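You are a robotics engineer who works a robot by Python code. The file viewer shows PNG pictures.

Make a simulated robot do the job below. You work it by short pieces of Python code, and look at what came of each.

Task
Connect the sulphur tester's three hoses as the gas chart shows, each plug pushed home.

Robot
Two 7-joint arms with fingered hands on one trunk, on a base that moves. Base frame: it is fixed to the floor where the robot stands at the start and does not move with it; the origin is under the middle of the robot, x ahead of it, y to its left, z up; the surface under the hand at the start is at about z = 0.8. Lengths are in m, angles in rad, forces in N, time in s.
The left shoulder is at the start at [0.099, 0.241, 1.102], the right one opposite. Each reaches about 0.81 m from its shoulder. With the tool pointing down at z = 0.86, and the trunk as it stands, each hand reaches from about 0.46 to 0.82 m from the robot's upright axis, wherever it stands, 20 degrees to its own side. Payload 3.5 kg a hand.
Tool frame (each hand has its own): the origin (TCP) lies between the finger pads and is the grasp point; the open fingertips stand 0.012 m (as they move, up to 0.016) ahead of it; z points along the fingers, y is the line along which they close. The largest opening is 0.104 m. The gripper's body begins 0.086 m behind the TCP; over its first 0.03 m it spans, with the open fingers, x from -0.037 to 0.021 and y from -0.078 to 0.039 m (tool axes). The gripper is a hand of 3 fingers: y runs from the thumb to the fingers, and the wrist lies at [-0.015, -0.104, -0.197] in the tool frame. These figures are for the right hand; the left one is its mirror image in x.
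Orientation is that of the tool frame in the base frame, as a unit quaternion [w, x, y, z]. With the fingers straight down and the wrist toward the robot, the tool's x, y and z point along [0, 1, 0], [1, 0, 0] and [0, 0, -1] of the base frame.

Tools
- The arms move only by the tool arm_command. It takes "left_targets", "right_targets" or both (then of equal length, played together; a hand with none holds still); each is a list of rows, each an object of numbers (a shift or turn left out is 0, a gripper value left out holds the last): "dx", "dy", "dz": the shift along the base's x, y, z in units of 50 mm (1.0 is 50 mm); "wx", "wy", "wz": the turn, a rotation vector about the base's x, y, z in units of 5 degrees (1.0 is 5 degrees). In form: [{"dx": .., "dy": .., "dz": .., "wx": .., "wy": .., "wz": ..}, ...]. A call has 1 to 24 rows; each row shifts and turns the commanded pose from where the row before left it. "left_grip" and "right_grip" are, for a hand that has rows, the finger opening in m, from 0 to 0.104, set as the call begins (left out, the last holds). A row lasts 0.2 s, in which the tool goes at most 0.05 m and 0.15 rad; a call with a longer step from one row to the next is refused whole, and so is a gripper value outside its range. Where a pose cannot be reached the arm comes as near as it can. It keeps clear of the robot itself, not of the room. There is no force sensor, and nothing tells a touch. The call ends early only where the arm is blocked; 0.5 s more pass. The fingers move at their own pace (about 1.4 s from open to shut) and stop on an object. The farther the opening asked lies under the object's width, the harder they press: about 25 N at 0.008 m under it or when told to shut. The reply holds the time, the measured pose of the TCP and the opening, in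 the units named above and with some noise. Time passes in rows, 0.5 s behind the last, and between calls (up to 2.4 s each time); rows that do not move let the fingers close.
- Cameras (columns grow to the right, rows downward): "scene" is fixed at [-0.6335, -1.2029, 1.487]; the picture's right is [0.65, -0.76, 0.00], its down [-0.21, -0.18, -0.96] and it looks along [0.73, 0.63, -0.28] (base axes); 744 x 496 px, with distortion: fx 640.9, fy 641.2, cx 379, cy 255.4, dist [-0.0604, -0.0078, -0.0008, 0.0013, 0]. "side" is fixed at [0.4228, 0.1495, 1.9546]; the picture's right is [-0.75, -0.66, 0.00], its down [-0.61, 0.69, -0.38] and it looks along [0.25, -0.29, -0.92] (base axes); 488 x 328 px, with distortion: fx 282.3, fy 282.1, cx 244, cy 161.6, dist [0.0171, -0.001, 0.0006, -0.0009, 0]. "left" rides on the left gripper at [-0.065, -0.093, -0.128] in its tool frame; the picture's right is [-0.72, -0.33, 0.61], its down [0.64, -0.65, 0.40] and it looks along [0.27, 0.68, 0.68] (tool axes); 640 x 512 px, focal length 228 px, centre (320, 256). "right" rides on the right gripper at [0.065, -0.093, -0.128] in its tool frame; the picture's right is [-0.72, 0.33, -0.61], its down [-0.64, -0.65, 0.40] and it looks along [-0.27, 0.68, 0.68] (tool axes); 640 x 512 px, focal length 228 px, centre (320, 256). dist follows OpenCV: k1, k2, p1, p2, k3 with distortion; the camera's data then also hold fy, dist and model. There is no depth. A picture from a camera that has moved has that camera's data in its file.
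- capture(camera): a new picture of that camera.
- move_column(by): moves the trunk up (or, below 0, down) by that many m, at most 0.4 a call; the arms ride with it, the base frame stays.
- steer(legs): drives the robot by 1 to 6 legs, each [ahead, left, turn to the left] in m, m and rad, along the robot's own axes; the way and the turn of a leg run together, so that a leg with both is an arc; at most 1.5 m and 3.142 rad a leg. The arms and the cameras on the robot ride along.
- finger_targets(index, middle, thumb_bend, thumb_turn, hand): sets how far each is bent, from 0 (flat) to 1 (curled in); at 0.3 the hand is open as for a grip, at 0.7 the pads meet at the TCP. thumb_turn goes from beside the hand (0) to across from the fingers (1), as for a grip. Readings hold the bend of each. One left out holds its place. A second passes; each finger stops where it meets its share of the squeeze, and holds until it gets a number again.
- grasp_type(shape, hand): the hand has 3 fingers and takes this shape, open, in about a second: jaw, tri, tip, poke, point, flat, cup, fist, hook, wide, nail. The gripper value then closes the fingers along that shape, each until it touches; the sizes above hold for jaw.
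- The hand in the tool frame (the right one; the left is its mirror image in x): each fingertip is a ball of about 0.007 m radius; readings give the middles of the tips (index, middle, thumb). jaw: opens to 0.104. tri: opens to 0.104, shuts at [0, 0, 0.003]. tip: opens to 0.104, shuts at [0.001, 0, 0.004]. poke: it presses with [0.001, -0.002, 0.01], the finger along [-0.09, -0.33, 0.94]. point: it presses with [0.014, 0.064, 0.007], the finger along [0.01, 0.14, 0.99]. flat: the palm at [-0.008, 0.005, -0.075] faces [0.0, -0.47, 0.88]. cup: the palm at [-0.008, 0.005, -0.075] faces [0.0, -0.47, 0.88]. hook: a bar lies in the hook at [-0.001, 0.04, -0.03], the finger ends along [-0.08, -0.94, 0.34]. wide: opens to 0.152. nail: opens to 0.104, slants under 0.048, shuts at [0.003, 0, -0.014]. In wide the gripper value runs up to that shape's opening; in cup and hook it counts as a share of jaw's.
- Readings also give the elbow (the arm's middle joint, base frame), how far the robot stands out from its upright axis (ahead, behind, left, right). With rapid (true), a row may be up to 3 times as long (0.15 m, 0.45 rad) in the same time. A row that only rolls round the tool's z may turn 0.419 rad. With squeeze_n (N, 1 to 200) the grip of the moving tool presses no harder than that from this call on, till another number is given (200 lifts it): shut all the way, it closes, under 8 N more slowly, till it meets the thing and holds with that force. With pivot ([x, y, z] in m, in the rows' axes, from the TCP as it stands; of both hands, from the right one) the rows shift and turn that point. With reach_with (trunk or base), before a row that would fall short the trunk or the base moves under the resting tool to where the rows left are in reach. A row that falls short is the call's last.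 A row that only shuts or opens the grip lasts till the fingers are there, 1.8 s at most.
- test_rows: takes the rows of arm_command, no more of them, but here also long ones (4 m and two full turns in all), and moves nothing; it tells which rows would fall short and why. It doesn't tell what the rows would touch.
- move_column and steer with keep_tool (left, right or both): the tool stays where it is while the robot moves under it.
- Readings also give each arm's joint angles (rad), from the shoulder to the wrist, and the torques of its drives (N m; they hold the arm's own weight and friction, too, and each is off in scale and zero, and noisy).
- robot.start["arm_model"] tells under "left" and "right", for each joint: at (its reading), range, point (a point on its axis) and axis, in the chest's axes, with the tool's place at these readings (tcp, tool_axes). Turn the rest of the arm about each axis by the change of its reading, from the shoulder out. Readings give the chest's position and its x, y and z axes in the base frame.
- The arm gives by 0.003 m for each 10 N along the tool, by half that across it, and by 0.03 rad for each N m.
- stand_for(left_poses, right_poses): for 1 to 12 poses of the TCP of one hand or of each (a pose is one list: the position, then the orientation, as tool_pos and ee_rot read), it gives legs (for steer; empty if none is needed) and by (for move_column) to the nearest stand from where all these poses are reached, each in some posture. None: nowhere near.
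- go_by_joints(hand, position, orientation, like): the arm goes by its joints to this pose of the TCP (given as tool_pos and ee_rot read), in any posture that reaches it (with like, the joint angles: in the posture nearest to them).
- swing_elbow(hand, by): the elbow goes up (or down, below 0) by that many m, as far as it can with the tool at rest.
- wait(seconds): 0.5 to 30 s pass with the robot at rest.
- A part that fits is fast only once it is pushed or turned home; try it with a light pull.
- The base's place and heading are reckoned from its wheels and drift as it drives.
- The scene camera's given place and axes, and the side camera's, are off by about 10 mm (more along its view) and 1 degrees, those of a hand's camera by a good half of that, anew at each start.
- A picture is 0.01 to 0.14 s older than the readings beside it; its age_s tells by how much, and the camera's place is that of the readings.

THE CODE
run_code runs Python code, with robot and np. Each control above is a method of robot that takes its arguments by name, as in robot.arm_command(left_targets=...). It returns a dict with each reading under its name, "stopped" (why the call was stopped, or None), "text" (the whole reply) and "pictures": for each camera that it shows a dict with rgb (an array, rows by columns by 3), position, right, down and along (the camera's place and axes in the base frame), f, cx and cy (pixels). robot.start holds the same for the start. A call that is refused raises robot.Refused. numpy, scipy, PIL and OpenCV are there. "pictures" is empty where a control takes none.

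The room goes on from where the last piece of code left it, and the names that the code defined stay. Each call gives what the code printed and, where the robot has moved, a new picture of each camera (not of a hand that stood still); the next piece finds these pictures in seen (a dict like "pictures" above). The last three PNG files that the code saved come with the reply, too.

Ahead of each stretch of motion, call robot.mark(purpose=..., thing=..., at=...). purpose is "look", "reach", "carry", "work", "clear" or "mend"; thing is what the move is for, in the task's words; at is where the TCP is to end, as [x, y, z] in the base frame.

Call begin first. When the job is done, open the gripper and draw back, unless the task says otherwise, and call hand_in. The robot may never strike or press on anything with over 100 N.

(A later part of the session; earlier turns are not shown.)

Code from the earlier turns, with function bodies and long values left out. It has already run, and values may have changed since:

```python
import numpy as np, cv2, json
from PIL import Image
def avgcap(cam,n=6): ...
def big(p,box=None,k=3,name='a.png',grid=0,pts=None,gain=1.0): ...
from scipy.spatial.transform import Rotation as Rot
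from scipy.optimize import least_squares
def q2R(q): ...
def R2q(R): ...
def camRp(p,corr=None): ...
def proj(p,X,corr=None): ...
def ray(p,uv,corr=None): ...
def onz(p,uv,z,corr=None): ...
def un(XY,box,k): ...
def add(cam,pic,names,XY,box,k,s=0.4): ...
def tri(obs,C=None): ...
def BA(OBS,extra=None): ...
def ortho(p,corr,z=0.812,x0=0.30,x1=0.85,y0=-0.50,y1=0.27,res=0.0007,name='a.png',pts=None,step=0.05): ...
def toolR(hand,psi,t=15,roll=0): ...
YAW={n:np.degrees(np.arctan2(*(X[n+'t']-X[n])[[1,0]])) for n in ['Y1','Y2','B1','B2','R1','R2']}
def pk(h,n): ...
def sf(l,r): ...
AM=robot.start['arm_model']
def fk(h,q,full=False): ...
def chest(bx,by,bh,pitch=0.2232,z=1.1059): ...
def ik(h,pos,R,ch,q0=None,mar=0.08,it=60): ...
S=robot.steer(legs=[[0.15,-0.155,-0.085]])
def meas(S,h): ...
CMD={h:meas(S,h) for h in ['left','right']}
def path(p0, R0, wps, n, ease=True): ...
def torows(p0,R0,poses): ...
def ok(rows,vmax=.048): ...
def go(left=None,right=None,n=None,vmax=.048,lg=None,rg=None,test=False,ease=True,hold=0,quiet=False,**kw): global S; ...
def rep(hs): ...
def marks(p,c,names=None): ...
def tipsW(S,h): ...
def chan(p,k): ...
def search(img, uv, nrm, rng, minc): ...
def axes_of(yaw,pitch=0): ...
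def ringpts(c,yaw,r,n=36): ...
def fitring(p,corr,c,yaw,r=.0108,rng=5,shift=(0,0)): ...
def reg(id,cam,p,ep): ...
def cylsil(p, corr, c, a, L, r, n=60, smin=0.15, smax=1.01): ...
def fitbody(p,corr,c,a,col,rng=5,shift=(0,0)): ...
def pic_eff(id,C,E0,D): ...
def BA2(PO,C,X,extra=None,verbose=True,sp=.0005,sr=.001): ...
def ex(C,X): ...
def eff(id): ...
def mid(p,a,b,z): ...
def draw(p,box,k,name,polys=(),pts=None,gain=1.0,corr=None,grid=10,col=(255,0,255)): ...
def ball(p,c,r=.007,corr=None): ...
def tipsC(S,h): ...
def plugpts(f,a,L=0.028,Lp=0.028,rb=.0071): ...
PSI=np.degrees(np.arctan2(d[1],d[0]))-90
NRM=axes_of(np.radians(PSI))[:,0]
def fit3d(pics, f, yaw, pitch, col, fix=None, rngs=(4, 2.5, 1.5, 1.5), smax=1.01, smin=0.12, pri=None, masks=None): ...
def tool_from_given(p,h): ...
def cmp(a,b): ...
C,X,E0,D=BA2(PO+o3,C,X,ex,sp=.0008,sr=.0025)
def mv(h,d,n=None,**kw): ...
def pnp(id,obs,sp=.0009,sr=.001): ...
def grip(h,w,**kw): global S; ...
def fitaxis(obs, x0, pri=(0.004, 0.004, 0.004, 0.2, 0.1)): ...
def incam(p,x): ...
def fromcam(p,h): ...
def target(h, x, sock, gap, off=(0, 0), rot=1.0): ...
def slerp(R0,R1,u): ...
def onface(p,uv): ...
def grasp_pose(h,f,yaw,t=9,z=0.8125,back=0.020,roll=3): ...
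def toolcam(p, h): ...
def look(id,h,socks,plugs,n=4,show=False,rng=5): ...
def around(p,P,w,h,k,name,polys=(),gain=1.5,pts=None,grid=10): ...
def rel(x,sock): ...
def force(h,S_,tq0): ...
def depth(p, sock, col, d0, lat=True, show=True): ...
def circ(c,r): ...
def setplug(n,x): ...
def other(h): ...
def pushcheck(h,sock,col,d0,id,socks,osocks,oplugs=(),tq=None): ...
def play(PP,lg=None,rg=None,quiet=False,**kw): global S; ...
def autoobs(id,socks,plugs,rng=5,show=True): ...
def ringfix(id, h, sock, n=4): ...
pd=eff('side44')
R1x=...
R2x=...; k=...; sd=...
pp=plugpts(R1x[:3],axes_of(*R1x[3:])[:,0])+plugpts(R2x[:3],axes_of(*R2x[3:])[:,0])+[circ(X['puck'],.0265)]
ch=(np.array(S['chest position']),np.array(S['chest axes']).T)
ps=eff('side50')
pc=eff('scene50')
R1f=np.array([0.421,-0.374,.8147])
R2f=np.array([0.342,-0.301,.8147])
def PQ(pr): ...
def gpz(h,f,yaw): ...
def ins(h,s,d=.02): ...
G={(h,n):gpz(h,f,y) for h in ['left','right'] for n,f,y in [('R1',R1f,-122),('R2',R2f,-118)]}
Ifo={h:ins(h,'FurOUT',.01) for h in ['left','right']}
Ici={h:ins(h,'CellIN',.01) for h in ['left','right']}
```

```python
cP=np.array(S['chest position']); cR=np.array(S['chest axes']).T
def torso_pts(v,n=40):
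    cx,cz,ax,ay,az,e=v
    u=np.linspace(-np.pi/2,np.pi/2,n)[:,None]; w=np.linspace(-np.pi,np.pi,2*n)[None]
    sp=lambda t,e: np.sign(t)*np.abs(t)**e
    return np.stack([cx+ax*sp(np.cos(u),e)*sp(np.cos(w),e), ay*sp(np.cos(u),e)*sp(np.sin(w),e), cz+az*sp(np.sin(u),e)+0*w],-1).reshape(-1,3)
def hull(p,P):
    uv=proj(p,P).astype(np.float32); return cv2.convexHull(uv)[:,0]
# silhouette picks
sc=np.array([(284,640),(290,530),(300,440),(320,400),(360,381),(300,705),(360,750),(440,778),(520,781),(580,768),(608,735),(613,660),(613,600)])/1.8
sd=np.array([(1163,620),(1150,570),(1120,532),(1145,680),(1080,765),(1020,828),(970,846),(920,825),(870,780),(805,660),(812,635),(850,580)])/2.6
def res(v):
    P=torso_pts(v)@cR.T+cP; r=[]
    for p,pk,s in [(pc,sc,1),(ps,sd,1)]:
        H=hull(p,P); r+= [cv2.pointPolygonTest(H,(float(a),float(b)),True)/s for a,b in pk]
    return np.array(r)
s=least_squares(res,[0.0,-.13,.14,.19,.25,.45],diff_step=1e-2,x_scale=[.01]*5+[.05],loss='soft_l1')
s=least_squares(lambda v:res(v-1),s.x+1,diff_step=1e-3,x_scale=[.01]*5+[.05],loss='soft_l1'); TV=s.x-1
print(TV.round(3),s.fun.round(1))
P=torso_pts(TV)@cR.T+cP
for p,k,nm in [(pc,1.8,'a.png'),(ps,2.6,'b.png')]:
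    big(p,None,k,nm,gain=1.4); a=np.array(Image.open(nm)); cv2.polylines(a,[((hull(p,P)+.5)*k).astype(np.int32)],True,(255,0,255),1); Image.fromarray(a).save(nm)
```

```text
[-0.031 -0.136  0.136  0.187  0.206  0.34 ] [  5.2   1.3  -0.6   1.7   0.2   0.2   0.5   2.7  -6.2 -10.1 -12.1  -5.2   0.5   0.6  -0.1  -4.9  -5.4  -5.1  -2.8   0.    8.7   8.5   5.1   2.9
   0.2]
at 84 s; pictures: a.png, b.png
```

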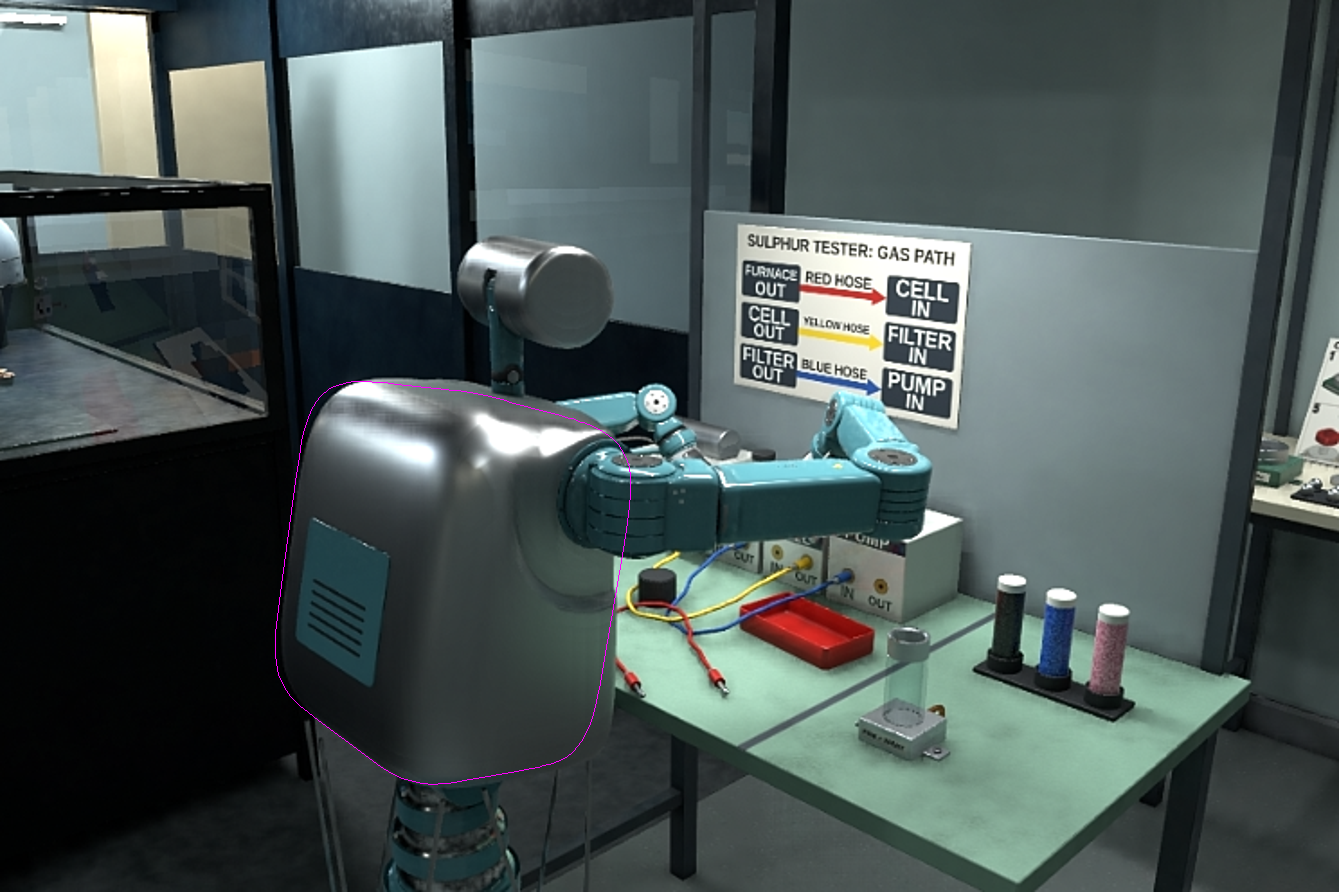

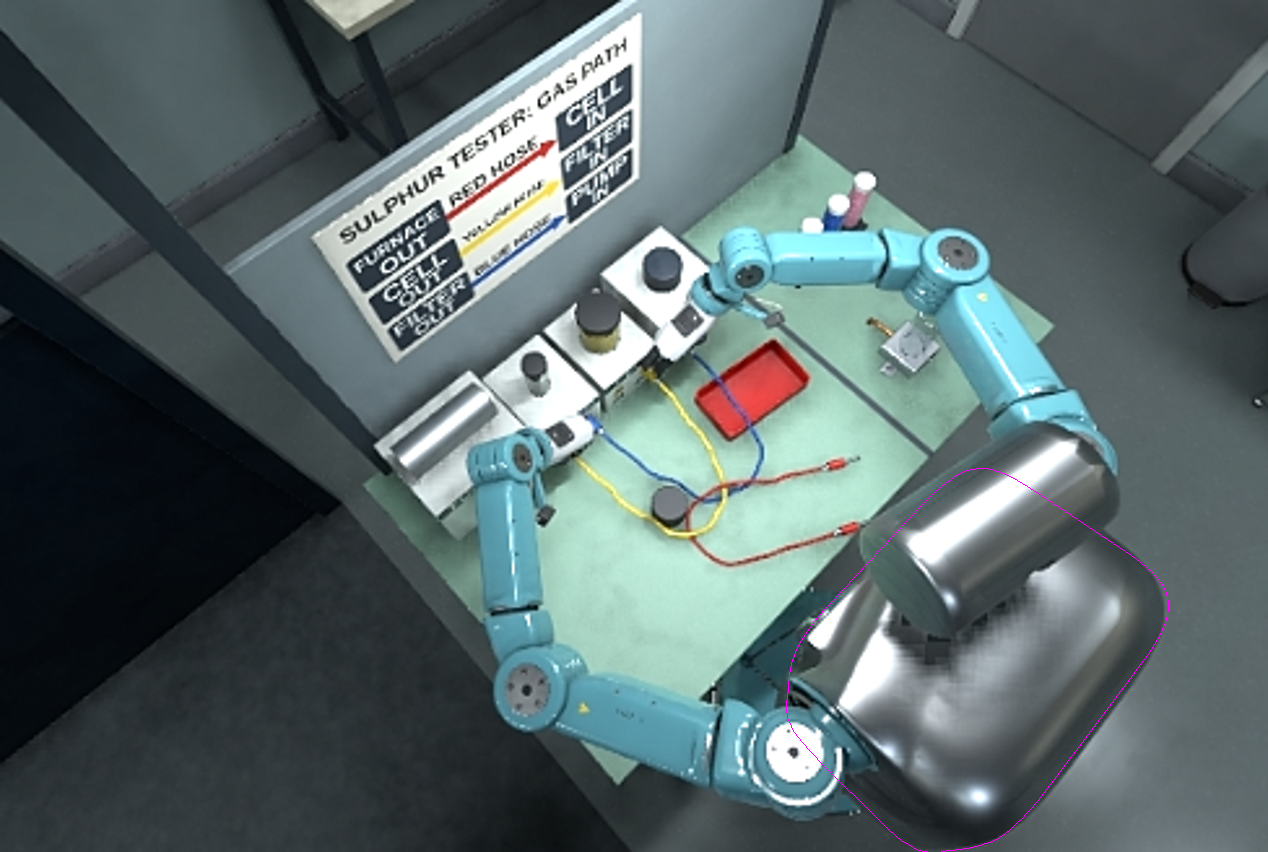

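```python
eN=np.array([np.cos(np.radians(-6.1)),np.sin(np.radians(-6.1))]); e0=np.array([.335,-.29])@eN
def tclear(bx,by,bh,front=.17,hw=.19,r=.05):
    Rz=np.array([[np.cos(bh),-np.sin(bh)],[np.sin(bh),np.cos(bh)]])
    c=[np.array([bx,by])+Rz@[front-r,s*(hw-r)] for s in (1,-1)]
    return e0-max(q@eN for q in c)-r
def hclear(P,bx,by,bh,front=.19,hw=.19,r=.05):
    Rz=np.array([[np.cos(bh),-np.sin(bh)],[np.sin(bh),np.cos(bh)]]); q=Rz.T@(P[:2]-[bx,by])
    d=np.maximum(np.abs(q)-[front-r,hw-r],0); return np.linalg.norm(d)-r
print('now',tclear(.1424,-.1567,-.087))
qL=np.array(S['left_joint angles']); rg=np.array(AM['left']['range'])
def marg(q): return np.min(np.minimum(q-rg[:,0],rg[:,1]-q))
Ifo2=ins('left','FurOUT',-.005); Ici2=ins('left','CellIN',-.005)
out=[]
for bh in np.radians([-15,-20,-25,-30,-35,-40,-45]):
    for by in [-.10,-.14,-.18,-.22,-.26,-.30]:
        for bx in [.03,.06,.09,.12]:
            tc=tclear(bx,by,bh)
            if tc<.015: continue
            ch=chest(bx,by,bh); r=[]; good=True
            for ps_ in [G['left','R1'],G['left','R2'],Ifo2,Ici2]:
                q,e,el=ik('left',ps_[0],ps_[1],ch,qL); r.append((q,e))
                if e>.001: good=False;break
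            if good: out.append((np.degrees(bh),bx,by,tc,hclear(G['left','R2'][0],bx,by,bh),[x[0] for x in r]))
for o in out:
    print('%.0f bx %.2f by %.2f tclear %.3f hand %.3f'%o[:5],' j2',[round(q[1],2) for q in o[5][:2]],' elbow',[round(q[3],2) for q in o[5]],'j6',[round(q[5],2) for q in o[5]])
```

```text
.float64(1.25), np.float64(1.85), np.float64(0.71), np.float64(1.01)] j6 [np.float64(-1.85), np.float64(-1.66), np.float64(-1.43), np.float64(-1.15)]
-35 bx 0.06 by -0.14 tclear 0.067 hand 0.130  j2 [np.float64(0.25), np.float64(0.46)]  elbow [np.float64(1.36), np.float64(1.92), np.float64(1.02), np.float64(1.24)] j6 [np.float64(-1.8), np.float64(-1.61), np.float64(-1.3), np.float64(-1.08)]
-35 bx 0.09 by -0.14 tclear 0.037 hand 0.106  j2 [np.float64(0.25), np.float64(0.42)]  elbow [np.float64(1.45), np.float64(1.98), np.float64(1.24), np.float64(1.42)] j6 [np.float64(-1.75), np.float64(-1.56), np.float64(-1.18), np.float64(-1.03)]
-35 bx 0.03 by -0.18 tclear 0.092 hand 0.132  j2 [np.float64(0.39), np.float64(0.62)]  elbow [np.float64(1.44), np.float64(1.99), np.float64(0.53), np.float64(1.06)] j6 [np.float64(-1.83), np.float64(-1.65), np.float64(-1.52), np.float64(-1.16)]
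-35 bx 0.06 by -0.18 tclear 0.062 hand 0.107  j2 [np.float64(0.39), np.float64(0.59)]  elbow [np.float64(1.55), np.float64(2.06), np.float64(0.91), np.float64(1.28)] j6 [np.float64(-1.79), np.float64(-1.6), np.float64(-1.37), np.float64(-1.1)]
-35 bx 0.09 by -0.18 tclear 0.033 hand 0.083  j2 [np.float64(0.38), np.float64(0.54)]  elbow [np.float64(1.63), np.float64(2.12), np.float64(1.15), np.float64(1.46)] j6 [np.float64(-1.74), np.float64(-1.55), np.float64(-1.24), np.float64(-1.03)]
-35 bx 0.06 by -0.22 tclear 0.058 hand 0.084  j2 [np.float64(0.52), np.float64(0.71)]  elbow [np.float64(1.71), np.float64(2.19), np.float64(0.76), np.float64(1.29)] j6 [np.float64(-1.78), np.float64(-1.59), np.float64(-1.47), np.float64(-1.11)]
-35 bx 0.09 by -0.22 tclear 0.028 hand 0.060  j2 [np.float64(0.5), np.float64(0.67)]  elbow [np.float64(1.8), np.float64(2.26), np.float64(1.03), np.float64(1.48)] j6 [np.float64(-1.73), np.float64(-1.55), np.float64(-1.32), np.float64(-1.03)]
-35 bx 0.06 by -0.26 tclear 0.054 hand 0.062  j2 [np.float64(0.65), np.float64(0.85)]  elbow [np.float64(1.85), np.float64(2.31), np.float64(0.48), np.float64(1.29)] j6 [np.float64(-1.77), np.float64(-1.59), np.float64(-1.61), np.float64(-1.13)]
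-35 bx 0.09 by -0.26 tclear 0.024 hand 0.037  j2 [np.float64(0.63), np.float64(0.81)]  elbow [np.float64(1.94), np.float64(2.38), np.float64(0.87), np.float64(1.47)] j6 [np.float64(-1.72), np.float64(-1.54), np.float64(-1.42), np.float64(-1.04)]
-40 bx 0.03 by -0.10 tclear 0.096 hand 0.173  j2 [np.float64(0.26), np.float64(0.5)]  elbow [np.float64(1.18), np.float64(1.8), np.float64(0.89), np.float64(1.07)] j6 [np.float64(-1.83), np.float64(-1.63), np.float64(-1.32), np.float64(-1.1)]
-40 bx 0.06 by -0.10 tclear 0.066 hand 0.150  j2 [np.float64(0.26), np.float64(0.47)]  elbow [np.float64(1.28), np.float64(1.86), np.float64(1.14), np.float64(1.28)] j6 [np.float64(-1.79), np.float64(-1.59), np.float64(-1.18), np.float64(-1.04)]
-40 bx 0.09 by -0.10 tclear 0.036 hand 0.127  j2 [np.float64(0.25), np.float64(0.43)]  elbow [np.float64(1.38), np.float64(1.92), np.float64(1.34), np.float64(1.46)] j6 [np.float64(-1.74), np.float64(-1.54), np.float64(-1.06), np.float64(-0.99)]
-40 bx 0.03 by -0.14 tclear 0.092 hand 0.147  j2 [np.float64(0.41), np.float64(0.62)]  elbow [np.float64(1.39), np.float64(1.95), np.float64(0.79), np.float64(1.13)] j6 [np.float64(-1.82), np.float64(-1.62), np.float64(-1.39), np.float64(-1.11)]
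-40 bx 0.06 by -0.14 tclear 0.062 hand 0.124  j2 [np.float64(0.4), np.float64(0.59)]  elbow [np.float64(1.49), np.float64(2.01), np.float64(1.06), np.float64(1.33)] j6 [np.float64(-1.77), np.float64(-1.57), np.float64(-1.24), np.float64(-1.04)]
-40 bx 0.09 by -0.14 tclear 0.032 hand 0.101  j2 [np.float64(0.39), np.float64(0.54)]  elbow [np.float64(1.57), np.float64(2.07), np.float64(1.27), np.float64(1.51)] j6 [np.float64(-1.72), np.float64(-1.52), np.float64(-1.11), np.float64(-0.98)]
-40 bx 0.03 by -0.18 tclear 0.087 hand 0.122  j2 [np.float64(0.54), np.float64(0.75)]  elbow [np.float64(1.57), np.float64(2.08), np.float64(0.62), np.float64(1.16)] j6 [np.float64(-1.8), np.float64(-1.61), np.float64(-1.49), np.float64(-1.12)]
-40 bx 0.06 by -0.18 tclear 0.057 hand 0.099  j2 [np.float64(0.53), np.float64(0.71)]  elbow [np.float64(1.66), np.float64(2.15), np.float64(0.95), np.float64(1.36)] j6 [np.float64(-1.75), np.float64(-1.56), np.float64(-1.31), np.float64(-1.04)]
-40 bx 0.09 by -0.18 tclear 0.028 hand 0.076  j2 [np.float64(0.51), np.float64(0.66)]  elbow [np.float64(1.75), np.float64(2.21), np.float64(1.18), np.float64(1.54)] j6 [np.float64(-1.7), np.float64(-1.51), np.float64(-1.18), np.float64(-0.97)]
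-40 bx 0.06 by -0.22 tclear 0.053 hand 0.073  j2 [np.float64(0.66), np.float64(0.84)]  elbow [np.float64(1.81), np.float64(2.28), np.float64(0.79), np.float64(1.37)] j6 [np.float64(-1.74), np.float64(-1.54), np.float64(-1.42), np.float64(-1.05)]
-40 bx 0.09 by -0.22 tclear 0.023 hand 0.050  j2 [np.float64(0.64), np.float64(0.79)]  elbow [np.float64(1.9), np.float64(2.34), np.float64(1.05), np.float64(1.54)] j6 [np.float64(-1.69), np.float64(-1.5), np.float64(-1.27), np.float64(-0.96)]
-40 bx 0.06 by -0.26 tclear 0.049 hand 0.053  j2 [np.float64(0.78), np.float64(0.99)]  elbow [np.float64(1.95), np.float64(2.39), np.float64(0.51), np.float64(1.35)] j6 [np.float64(-1.73), np.float64(-1.53), np.float64(-1.58), np.float64(-1.06)]
-45 bx 0.03 by -0.10 tclear 0.092 hand 0.166  j2 [np.float64(0.42), np.float64(0.63)]  elbow [np.float64(1.33), np.float64(1.9), np.float64(0.94), np.float64(1.18)] j6 [np.float64(-1.8), np.float64(-1.59), np.float64(-1.26), np.float64(-1.07)]
-45 bx 0.06 by -0.10 tclear 0.062 hand 0.144  j2 [np.float64(0.41), np.float64(0.6)]  elbow [np.float64(1.42), np.float64(1.96), np.float64(1.18), np.float64(1.37)] j6 [np.float64(-1.75), np.float64(-1.55), np.float64(-1.12), np.float64(-0.99)]
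-45 bx 0.09 by -0.10 tclear 0.032 hand 0.123  j2 [np.float64(0.4), np.float64(0.55)]  elbow [np.float64(1.51), np.float64(2.01), np.float64(1.37), np.float64(1.54)] j6 [np.float64(-1.71), np.float64(-1.5), np.float64(-1.01), np.float64(-0.93)]
-45 bx 0.03 by -0.14 tclear 0.088 hand 0.137  j2 [np.float64(0.56), np.float64(0.76)]  elbow [np.float64(1.52), np.float64(2.04), np.float64(0.82), np.float64(1.22)] j6 [np.float64(-1.78), np.float64(-1.58), np.float64(-1.34), np.float64(-1.07)]
-45 bx 0.06 by -0.14 tclear 0.058 hand 0.116  j2 [np.float64(0.54), np.float64(0.72)]  elbow [np.float64(1.61), np.float64(2.11), np.float64(1.08), np.float64(1.41)] j6 [np.float64(-1.73), np.float64(-1.53), np.float64(-1.18), np.float64(-0.98)]
-45 bx 0.09 by -0.14 tclear 0.028 hand 0.095  j2 [np.float64(0.52), np.float64(0.67)]  elbow [np.float64(1.69), np.float64(2.16), np.float64(1.29), np.float64(1.58)] j6 [np.float64(-1.68), np.float64(-1.48), np.float64(-1.07), np.float64(-0.91)]
-45 bx 0.03 by -0.18 tclear 0.084 hand 0.110  j2 [np.float64(0.68), np.float64(0.89)]  elbow [np.float64(1.68), np.float64(2.17), np.float64(0.64), np.float64(1.23)] j6 [np.float64(-1.77), np.float64(-1.56), np.float64(-1.45), np.float64(-1.07)]
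-45 bx 0.06 by -0.18 tclear 0.054 hand 0.088  j2 [np.float64(0.67), np.float64(0.84)]  elbow [np.float64(1.77), np.float64(2.24), np.float64(0.96), np.float64(1.43)] j6 [np.float64(-1.72), np.float64(-1.51), np.float64(-1.27), np.float64(-0.97)]
-45 bx 0.09 by -0.18 tclear 0.024 hand 0.067  j2 [np.float64(0.65), np.float64(0.79)]  elbow [np.float64(1.85), np.float64(2.3), np.float64(1.18), np.float64(1.59)] j6 [np.float64(-1.67), np.float64(-1.46), np.float64(-1.16), np.float64(-0.88)]
-45 bx 0.06 by -0.22 tclear 0.050 hand 0.062  j2 [np.float64(0.8), np.float64(0.98)]  elbow [np.float64(1.91), np.float64(2.36), np.float64(0.78), np.float64(1.42)] j6 [np.float64(-1.7), np.float64(-1.49), np.float64(-1.39), np.float64(-0.97)]
-45 bx 0.09 by -0.22 tclear 0.020 hand 0.038  j2 [np.float64(0.77), np.float64(0.92)]  elbow [np.float64(1.99), np.float64(2.42), np.float64(1.04), np.float64(1.59)] j6 [np.float64(-1.65), np.float64(-1.44), np.float64(-1.26), np.float64(-0.87)]
at 84 s; pictures: none, as the robot has not moved
```

```python
robot.mark(purpose='clear',thing='yellow hose plug in FILTER IN',at=[float(v) for v in CMD['left'][0]])
grip('left',0.028)
p=look('left60','left',['FilOUT','CellIN','FurOUT'],[],n=6,show=True)
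d=depth(p,'FilIN','Y',.026); pp=plugpts(X['FilIN'],NRM)
draw(p,(270,255,370,355),10,'a.png',pp,gain=2)
big(p,None,2,'b.png',grid=50,gain=1.5)
```

```text
left pos [ 0.7563 -0.0803  0.8563] err mm [-1.   0.4 -0. ] deg [ 0.11 -0.27 -0.16] w 0.0293 
  tips [[-0.0062, 0.0213, 0.004], [0.0114, 0.0211, 0.0035], [-0.0001, -0.0206, 0.0028]] 
  q [1.447, 0.6, -1.155, 1.307, 1.756, -1.201, -1.077] tq [14.22, 1.38, 6.88, 1.09, 0.55, 0.31, -0.03]
t 84.8 chest [0.2239, -0.1657, 1.1069]
  left60 FurOUT [358.2 516.6] 0.42 0.16 [0.4 0.6]
 pnp left60 [ 0.1 -0.2  0.1 -0.  -0.  -0. ] rms 0.03
  tool-by-camera minus cmd (array([-0.1, -0.2,  0.2]), array([ 0.05, -0.05, -0.18]))
 depth mm 27.4 lat 0.0 score 80.9
at 85 s; pictures: scene, left, side, a.png, b.png
```

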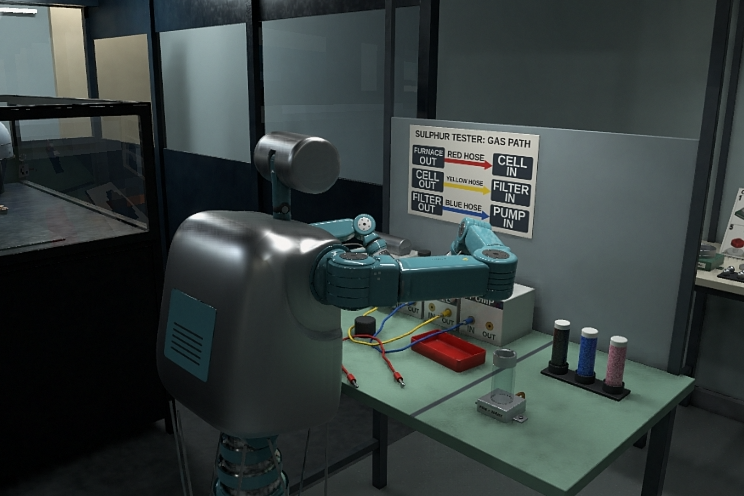

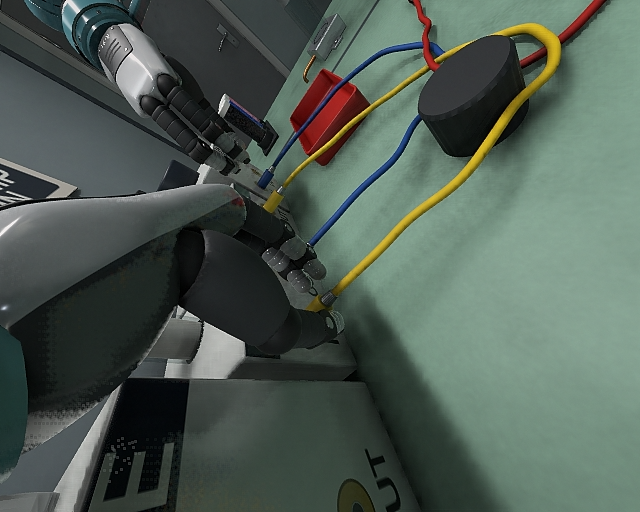

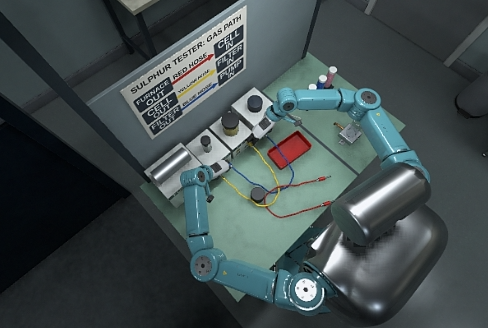

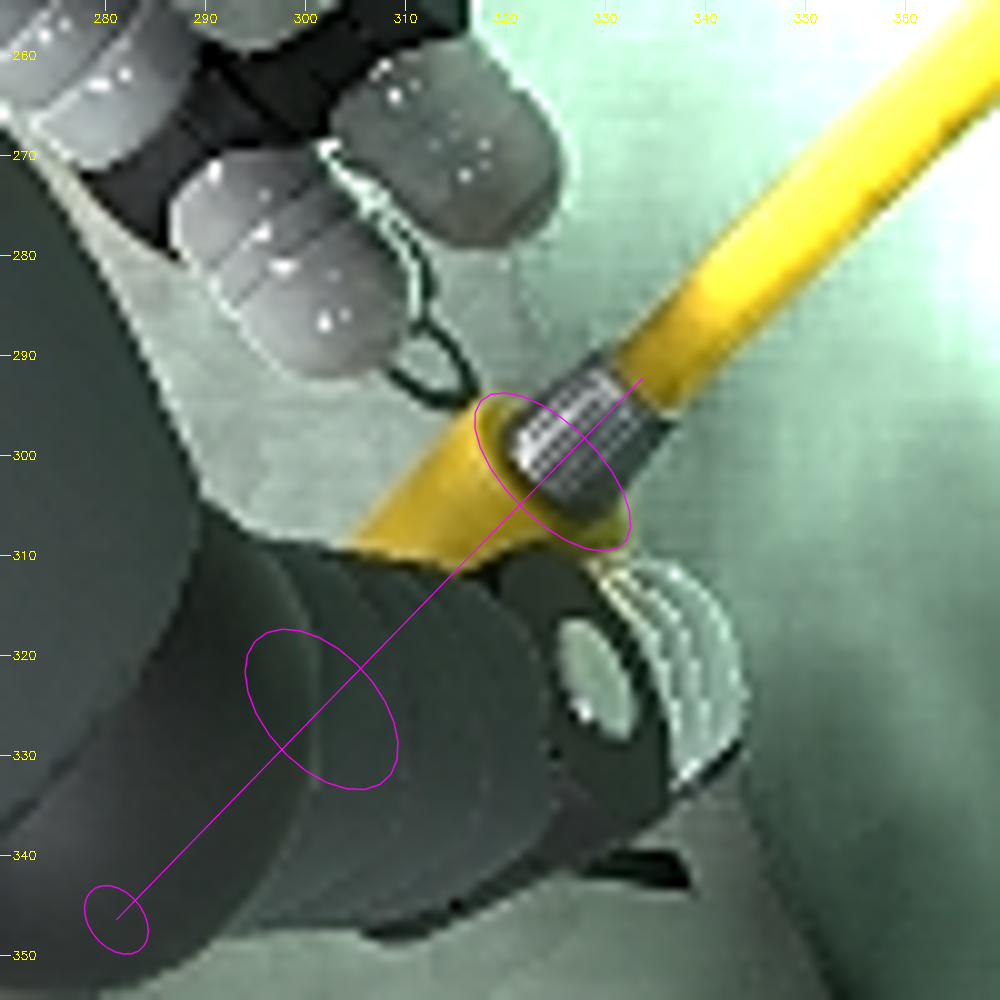

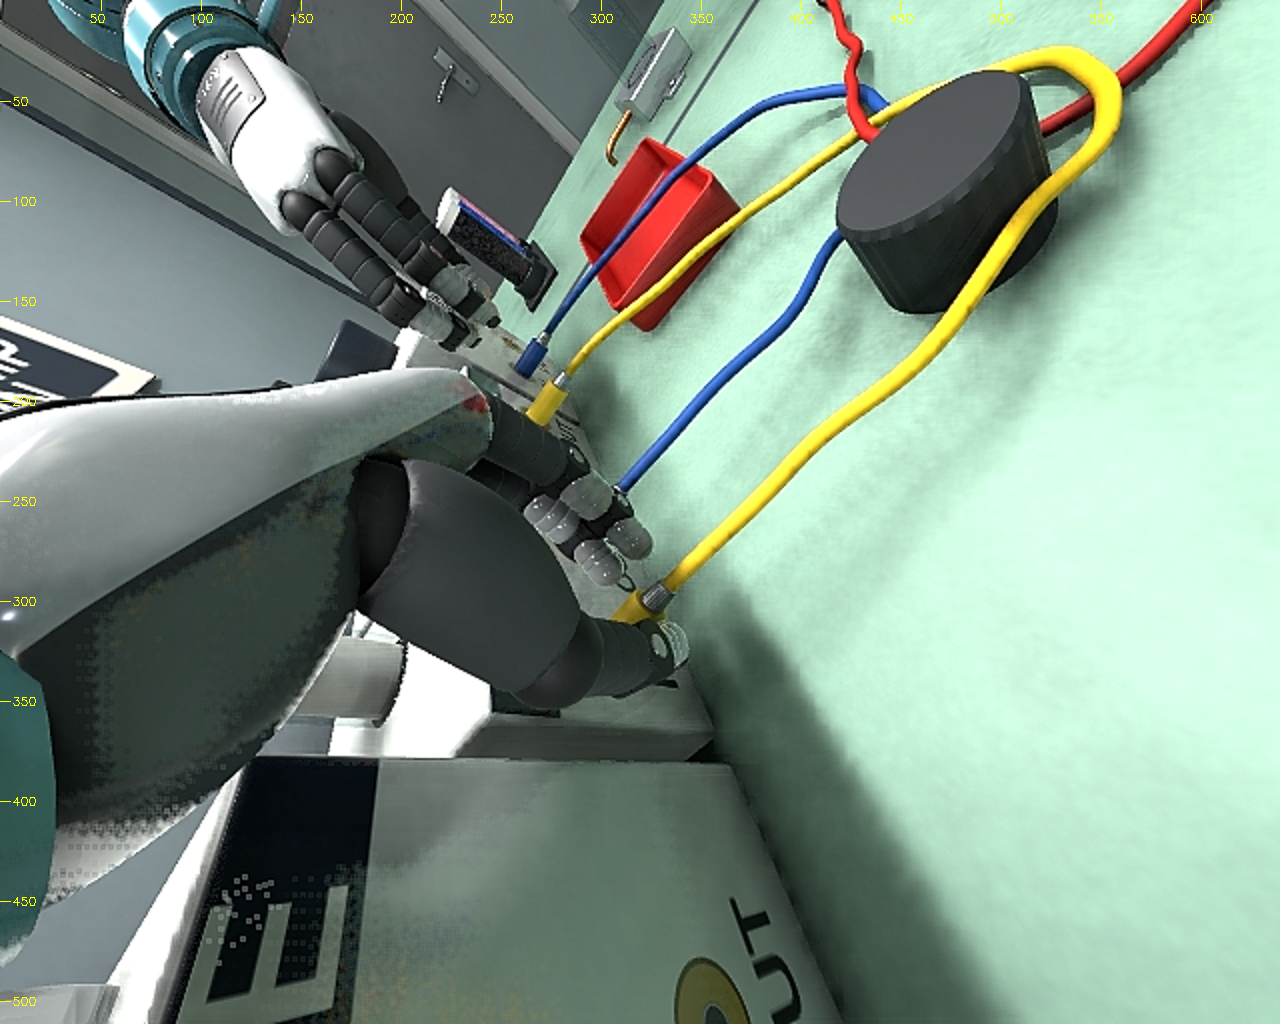

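```python
def basenow(S):
    cp=np.array(S['chest position']); ax=np.array(S['chest axes']); h=np.arctan2(-ax[1][0],ax[1][1]); pit=np.arcsin(-ax[0][2])
    return np.array([cp[0]-.359*np.sin(pit)*np.cos(h),cp[1]-.359*np.sin(pit)*np.sin(h),h])
def R2d(h): return np.array([[np.cos(h),-np.sin(h)],[np.sin(h),np.cos(h)]])
def Vm(t): return np.eye(2) if abs(t)<1e-6 else np.array([[np.sin(t),-(1-np.cos(t))],[1-np.cos(t),np.sin(t)]])/t
def leg(b0,b1):
    t=b1[2]-b0[2]; v=np.linalg.solve(Vm(t),R2d(b0[2]).T@(b1[:2]-b0[:2])); return [float(v[0]),float(v[1]),float(t)]
def ride(pr,b0,b1):
    Rz=Rot.from_euler('z',b1[2]-b0[2]).as_matrix(); return Rz@(pr[0]-[b0[0],b0[1],0])+[b1[0],b1[1],0],Rz@pr[1]
b0=basenow(S); b1=np.array([.092,-.142,np.radians(-31)]); L=leg(b0,b1); print(b0,L)
for u in np.linspace(0,1,6):
    xy=b0[:2]+R2d(b0[2])@Vm(L[2]*u)@(np.array(L[:2])*u); print(round(tclear(*xy,b0[2]+L[2]*u),3),end=' ')
print()
ch=chest(*b1); q=qL.copy()
for nm,ps_ in [('R1hov',(G['left','R1'][0]+[0,0,.06],G['left','R1'][1])),('R1',G['left','R1']),('c1',(np.array([.52,-.31,.96]),toolR('left',-90,5))),('c2',(np.array([.62,-.2,1.04]),toolR('left',-45,5))),('c3',(np.array([.70,-.04,.99]),toolR('left',0,9))),('fo',Ifo2),('R2',G['left','R2']),('ci',Ici2)]:
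    q,e,el=ik('left',ps_[0],ps_[1],ch,q); print(nm,q.round(2),round(e,4),el.round(2),'hand clr',round(hclear(ps_[0],*b1),3))
qR=np.array(S['right_joint angles'])
for nm,ps_ in [('park',(np.array([.47,-.60,1.06]),toolR('right',-40,9))),('w1',(np.array([.66,-.17,.93]),toolR('right',-10,15))),('w2',(np.array([.68,-.15,.93]),toolR('right',-10,20))),('w3',(np.array([.66,-.13,.93]),toolR('right',0,20))),('w4',(np.array([.70,-.36,.92]),toolR('right',-15,12)))]:
    q,e,el=ik('right',ps_[0],ps_[1],ch,qR); print(nm,q.round(2),round(e,4),el.round(2))
```

```text
[ 0.1448 -0.1585 -0.0912] [-0.05579009711485117, -0.0007787932445533786, -0.44982178197167094]
0.031 0.034 0.034 0.035 0.037 0.04 
R1hov [ 1.5   0.14 -1.29  1.41  1.97 -1.84 -1.84] 0.0 [ 0.56 -0.12  1.02] hand clr 0.212
R1 [ 1.41  0.14 -1.35  1.36  1.88 -1.77 -1.94] 0.0001 [ 0.55 -0.12  1.  ] hand clr 0.212
c1 [ 1.63  0.43 -1.15  1.52  2.06 -1.78 -1.41] 0.0 [ 0.6  -0.04  1.07] hand clr 0.263
c2 [ 1.73  0.91 -1.01  1.65  2.09 -1.66 -0.96] 0.0002 [0.59 0.1  1.1 ] hand clr 0.302
c3 [ 1.52  1.52 -1.    1.85  1.95 -1.27 -0.76] 0.0 [0.49 0.25 1.11] hand clr 0.369
fo [ 1.33  1.34 -1.16  1.2   2.16 -1.2  -1.48] 0.0001 [0.53 0.21 1.07] hand clr 0.478
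R2 [ 1.35  0.34 -1.42  1.91  1.87 -1.55 -1.59] 0.0 [ 0.57 -0.06  0.98] hand clr 0.105
ci [ 1.42  0.94 -1.16  1.36  1.75 -1.03 -0.9 ] 0.0001 [0.58 0.11 1.04] hand clr 0.458
park [ 1.98  0.84 -1.33  1.52  1.98 -1.36 -0.72] 0.0001 [ 0.13 -0.69  1.15]
w1 [ 1.78 -0.32 -1.47  0.88  1.75 -0.95 -0.84] 0.027 [ 0.35 -0.44  1.13]
w2 [ 1.78 -0.32 -1.53  0.92  1.69 -0.82 -0.79] 0.0367 [ 0.35 -0.44  1.13]
w3 [ 1.78 -0.32 -1.53  0.95  1.79 -0.85 -0.96] 0.0417 [ 0.35 -0.44  1.13]
w4 [ 1.79 -0.31 -1.36  0.3   1.94 -1.22 -1.4 ] 0.0103 [ 0.35 -0.44  1.11]
at 85 s; pictures: none, as the robot has not moved
```

```python
for bh in np.radians([-17,-20,-23,-26]):
    for bx,by in [(.10,-.15),(.10,-.17),(.10,-.19),(.10,-.21),(.11,-.18)]:
        b=np.array([bx,by,bh]); ch=chest(*b); r=[ik('left',ps_[0],ps_[1],ch,qL) for ps_ in [G['left','R1'],G['left','R2'],Ifo2,Ici2]]
        w=ik('right',np.array([.68,-.15,.93]),toolR('right',-10,20),ch,qR); w4=ik('right',np.array([.715,-.38,.92]),toolR('right',-15,12),ch,qR)
        print('%.0f %.2f %.2f tcl %.3f hcl %.3f'%(np.degrees(bh),bx,by,tclear(*b),hclear(G['left','R2'][0],*b)),'err',np.round([x[1]*1e3 for x in r]),'j2 %.2f j6 %.2f el %.2f %.2f'%(r[0][0][1],r[0][0][5],r[2][0][3],r[3][0][3]),'watch err %.3f %.3f'%(w[1],w4[1]))
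```

```text
-17 0.10 -0.15 tcl 0.054 hcl 0.090 err [0. 0. 0. 0.] j2 -0.24 j6 -1.85 el 0.99 1.05 watch err 0.000 0.000
-17 0.10 -0.17 tcl 0.052 hcl 0.084 err [0. 0. 0. 0.] j2 -0.16 j6 -1.84 el 0.96 1.09 watch err 0.000 0.000
-17 0.10 -0.19 tcl 0.050 hcl 0.079 err [0. 0. 0. 0.] j2 -0.08 j6 -1.84 el 0.92 1.12 watch err 0.000 0.000
-17 0.10 -0.21 tcl 0.048 hcl 0.073 err [0. 0. 0. 0.] j2 -0.01 j6 -1.83 el 0.87 1.15 watch err 0.000 0.000
-17 0.11 -0.18 tcl 0.041 hcl 0.072 err [0. 0. 0. 0.] j2 -0.12 j6 -1.82 el 1.02 1.18 watch err 0.000 0.000
-20 0.10 -0.15 tcl 0.048 hcl 0.092 err [0. 0. 0. 0.] j2 -0.15 j6 -1.83 el 1.06 1.14 watch err 0.000 0.000
-20 0.10 -0.17 tcl 0.046 hcl 0.086 err [0. 0. 0. 0.] j2 -0.07 j6 -1.82 el 1.03 1.18 watch err 0.000 0.000
-20 0.10 -0.19 tcl 0.044 hcl 0.079 err [0. 0. 0. 0.] j2 0.00 j6 -1.82 el 0.99 1.21 watch err 0.000 0.000
-20 0.10 -0.21 tcl 0.042 hcl 0.072 err [0. 0. 0. 0.] j2 0.07 j6 -1.81 el 0.94 1.23 watch err 0.003 0.000
-20 0.11 -0.18 tcl 0.035 hcl 0.073 err [0. 0. 0. 0.] j2 -0.03 j6 -1.80 el 1.09 1.26 watch err 0.000 0.000
-23 0.10 -0.15 tcl 0.043 hcl 0.094 err [0. 0. 0. 0.] j2 -0.06 j6 -1.81 el 1.12 1.23 watch err 0.000 0.000
-23 0.10 -0.17 tcl 0.041 hcl 0.086 err [0. 0. 0. 0.] j2 0.01 j6 -1.80 el 1.09 1.26 watch err 0.000 0.000
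-23 0.10 -0.19 tcl 0.039 hcl 0.078 err [0. 0. 0. 0.] j2 0.08 j6 -1.80 el 1.05 1.29 watch err 0.009 0.000
-23 0.10 -0.21 tcl 0.037 hcl 0.070 err [0. 0. 0. 0.] j2 0.15 j6 -1.80 el 1.00 1.31 watch err 0.033 0.000
-23 0.11 -0.18 tcl 0.030 hcl 0.073 err [0. 0. 0. 0.] j2 0.05 j6 -1.79 el 1.14 1.34 watch err 0.000 0.000
-26 0.10 -0.15 tcl 0.038 hcl 0.095 err [0. 0. 0. 0.] j2 0.02 j6 -1.79 el 1.18 1.31 watch err 0.004 0.001
-26 0.10 -0.17 tcl 0.036 hcl 0.086 err [0. 0. 0. 0.] j2 0.09 j6 -1.78 el 1.14 1.33 watch err 0.025 0.000
-26 0.10 -0.19 tcl 0.034 hcl 0.077 err [0. 0. 0. 0.] j2 0.16 j6 -1.78 el 1.10 1.36 watch err 0.039 0.000
-26 0.10 -0.21 tcl 0.032 hcl 0.068 err [0. 0. 0. 0.] j2 0.23 j6 -1.78 el 1.05 1.37 watch err 0.065 0.000
-26 0.11 -0.18 tcl 0.025 hcl 0.072 err [0. 0. 0. 0.] j2 0.13 j6 -1.77 el 1.19 1.41 watch err 0.026 0.000
at 85 s; pictures: none, as the robot has not moved
```

```python
b1=np.array([.10,-.15,np.radians(-23)]); L=leg(b0,b1); print(L)
Lh=(G['left','R1'][0]+[0,0,.07],G['left','R1'][1]); Rp=(np.array([.53,-.59,1.05]),toolR('right',-32,9))
Lpre=ride(Lh,b1,b0); Rpre=ride(Rp,b1,b0); print(Lpre[0],Rpre[0])
pl,Rl=CMD['left']; pr,Rr=CMD['right']
wl=[(pl+[-.003,0,.035],Rl),(np.array([.67,-.12,.925]),slerp(Rl,Lpre[1],.36)),Lpre]
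wr=[(pr+[-.02,-.07,.085],slerp(Rr,Rpre[1],.5)),Rpre]
go(left=wl,right=wr,test=True)
PPl=path(*CMD['left'],wl,16); PPr=path(*CMD['right'],wr,16)
for a,b in zip(PPl,PPr):
    wlr=a[0]+a[1]@[.015,-.104,-.197]; print(a[0].round(3),b[0].round(3),'wrist-R %.2f'%min(np.linalg.norm(wlr-(b[0]+b[1]@np.array(o))) for o in [[0,0,0],[0,.03,-.09],[.065,-.093,-.128],[-.015,-.104,-.197]]))
```

```text
[-0.045713825016116864, -0.002730061274840467, -0.3101954418121246]
[ 0.5249 -0.2499  0.882 ] [ 0.6886 -0.4462  1.05  ]
20 every row is in reach
left fingertips at the last pose, as now bent (base frame): [[0.505, -0.239, 0.878], [0.501, -0.255, 0.881], [0.545, -0.255, 0.878]]
right fingertips at the last pose, as now bent (base frame): [[0.689, -0.423, 1.045], [0.705, -0.427, 1.048], [0.683, -0.468, 1.046]]
[ 0.756 -0.081  0.881] [ 0.727 -0.289  0.922] wrist-R 0.30
[ 0.752 -0.081  0.896] [ 0.725 -0.294  0.93 ] wrist-R 0.31
[ 0.743 -0.084  0.905] [ 0.723 -0.301  0.941] wrist-R 0.31
[ 0.728 -0.09   0.914] [ 0.72  -0.309  0.952] wrist-R 0.31
[ 0.707 -0.1    0.92 ] [ 0.718 -0.318  0.964] wrist-R 0.30
[ 0.685 -0.112  0.924] [ 0.715 -0.329  0.976] wrist-R 0.29
[ 0.664 -0.124  0.925] [ 0.712 -0.341  0.987] wrist-R 0.28
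[ 0.645 -0.136  0.924] [ 0.709 -0.353  0.998] wrist-R 0.27
[ 0.626 -0.151  0.923] [ 0.705 -0.366  1.008] wrist-R 0.25
[ 0.607 -0.166  0.919] [ 0.702 -0.379  1.017] wrist-R 0.24
[ 0.589 -0.182  0.915] [ 0.699 -0.393  1.026] wrist-R 0.22
[ 0.572 -0.198  0.909] [ 0.697 -0.406  1.033] wrist-R 0.20
[ 0.557 -0.214  0.902] [ 0.694 -0.418  1.039] wrist-R 0.19
[ 0.544 -0.228  0.895] [ 0.692 -0.429  1.044] wrist-R 0.18
[ 0.533 -0.24   0.888] [ 0.69  -0.439  1.047] wrist-R 0.17
[ 0.525 -0.25   0.882] [ 0.689 -0.446  1.05 ] wrist-R 0.17
at 85 s; pictures: scene, side
```

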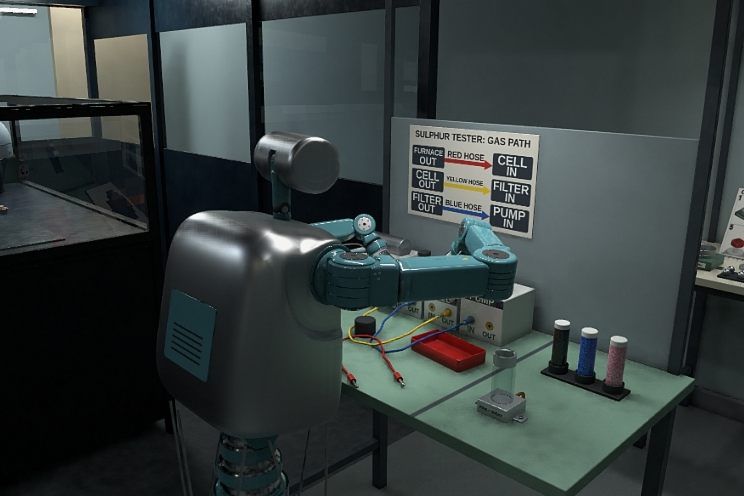

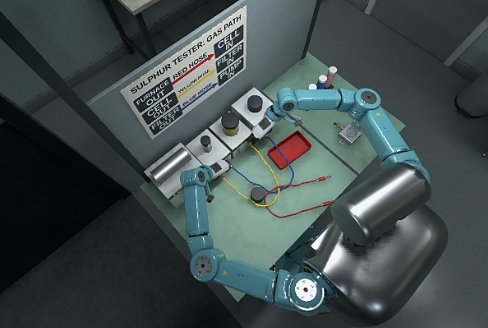

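```python
robot.mark(purpose='reach',thing='red hose, first plug',at=[float(v) for v in Lh[0]])
go(left=wl,right=wr)
print(S['robot x, y, heading'],S['chest axes'],basenow(S))
reg('side51','side',avgcap('side',8)[0],1); ps=eff('side51')
ortho(ps,None,z=.8147,x0=.25,x1=.85,y0=-.65,y1=.15,res=.0008,name='c.png')
```

```text
left pos [ 0.5236 -0.2504  0.8828] err mm [-1.3 -0.5  0.8] deg [ 0.27 -0.07 -0.12] w 0.0295 
  tips [[-0.0062, 0.0213, 0.004], [0.0114, 0.0211, 0.0035], [-0.0001, -0.0206, 0.0028]] 
  q [1.625, -0.04, -1.436, 1.258, 2.075, -1.801, -1.953] tq [13.03, -0.38, 6.4, 0.39, 0.63, -0.23, 0.04]
right pos [ 0.6882 -0.4448  1.0484] err mm [-0.4  1.4 -1.6] deg [-0.03  0.11  0.17] w 0.0317 
  tips [[0.0061, 0.0223, 0.0034], [-0.0111, 0.022, 0.0023], [0.0, -0.0227, 0.0032]] 
  q [1.934, 0.887, -1.3, 1.459, 1.991, -1.405, -0.829] tq [11.01, -0.4, 5.55, 0.48, 0.27, 0.38, -0.04]
t 89.1 chest [0.223, -0.1667, 1.1076]
[0.1422, -0.1567, -0.087] [[0.9714, -0.0888, -0.2203], [0.0911, 0.9958, 0.0001], [0.2193, -0.0202, 0.9754]] [ 0.1442 -0.1595 -0.0912]
at 89 s; pictures: scene, right, left, side, c.png
```

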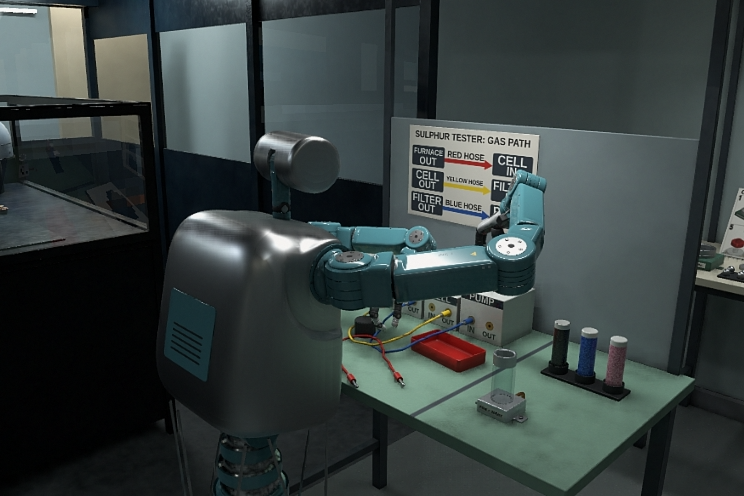

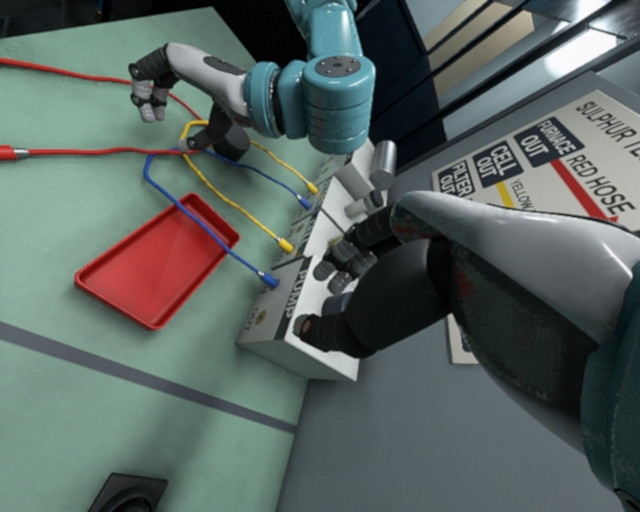

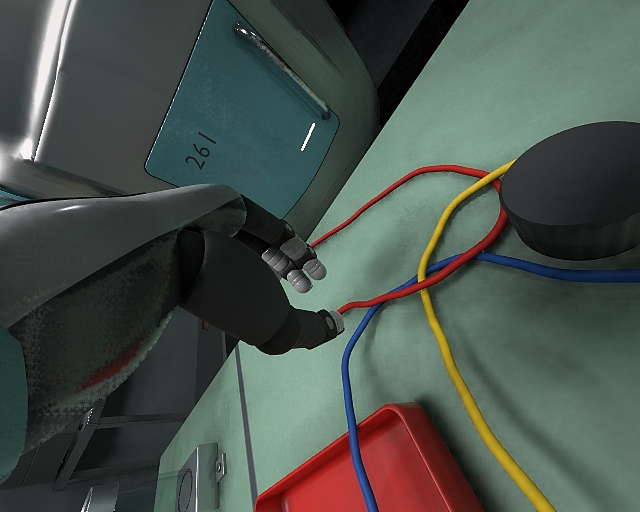

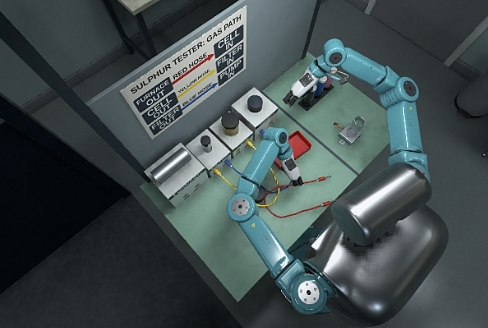

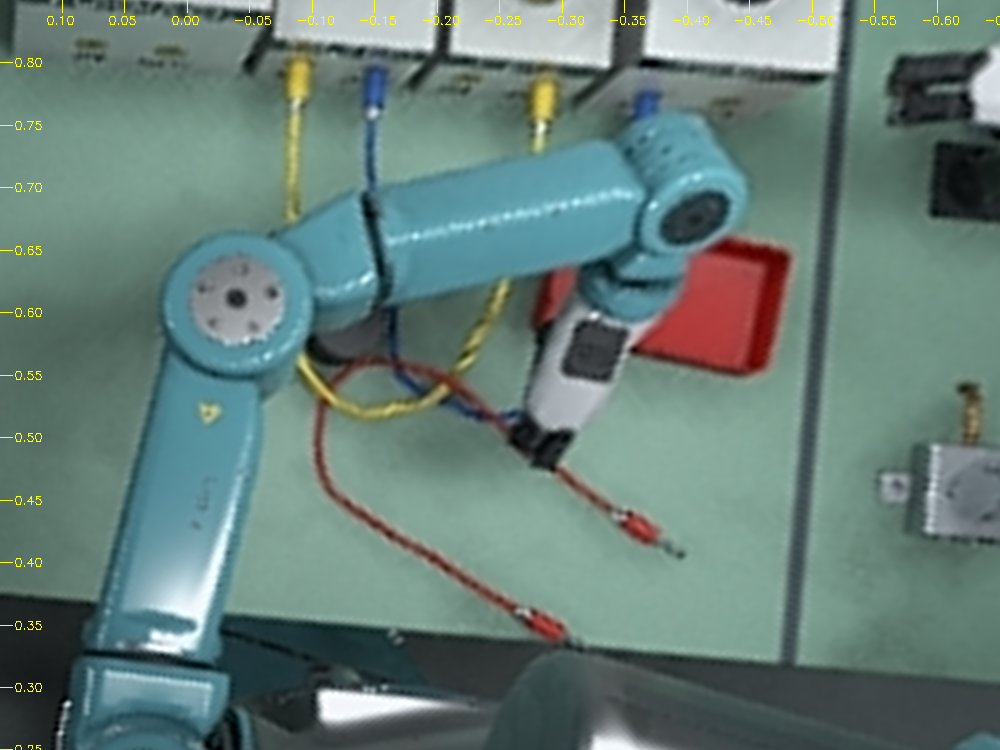

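```python
def avgstate(n=6):
    out=[robot.capture(camera='side') for i in range(n)]
    return out
o_pre=robot.capture(camera='side'); print([k for k in o_pre.keys()])
b0=basenow(S); L=leg(b0,b1)
S=robot.steer(legs=[L]); print(S['stopped'],S['text'][:300])
b1m=basenow(S); print(b1m,np.degrees(b1m[2]),S['robot x, y, heading'])
for h in ['left','right']:
    CMD[h]=ride(CMD[h],b0,b1m)
rep(['left','right'])
```

```text
['stopped', 'text', 'taken', 'pictures']
None clock: 90.8
left_tool_pos: [0.433, -0.3529, 0.8828]
left_ee_rot: [-0.081, -0.484, 0.871, -0.015]
left_width: 0.0295
left_shape: jaw
left_bend: [0.59, 0.59, 0.58, 1.0]
left_fingertips: [[-0.0062, 0.0213, 0.004], [0.0114, 0.0211, 0.0035], [-0.0001, -0.0206, 0.0028]]
left_joint angles: [1.625, -0.038, 
[ 0.1003 -0.1497 -0.4071] -23.32723328137972 [0.0991, -0.1524, -0.404]
left pos [ 0.433  -0.3529  0.8828] err mm [-1.   1.1  0.8] deg [ 0.03 -0.02  0.21] w 0.0295 
  tips [[-0.0062, 0.0213, 0.004], [0.0114, 0.0211, 0.0035], [-0.0001, -0.0206, 0.0028]] 
  q [1.625, -0.038, -1.435, 1.26, 2.075, -1.799, -1.951] tq [12.99, 0.43, 6.48, 0.29, 0.54, -0.12, -0.02]
right pos [ 0.5285 -0.5905  1.0508] err mm [-0.1  0.9  0.8] deg [-0.04 -0.07  0.04] w 0.0317 
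  tips [[0.0061, 0.0223, 0.0034], [-0.0111, 0.022, 0.0023], [0.0, -0.0227, 0.0032]] 
  q [1.934, 0.888, -1.3, 1.461, 1.99, -1.401, -0.829] tq [10.92, -0.84, 5.35, 0.33, 0.26, 0.49, -0.06]
t 90.8 chest [0.1728, -0.181, 1.1074]
at 91 s; pictures: scene, right, left, side
```

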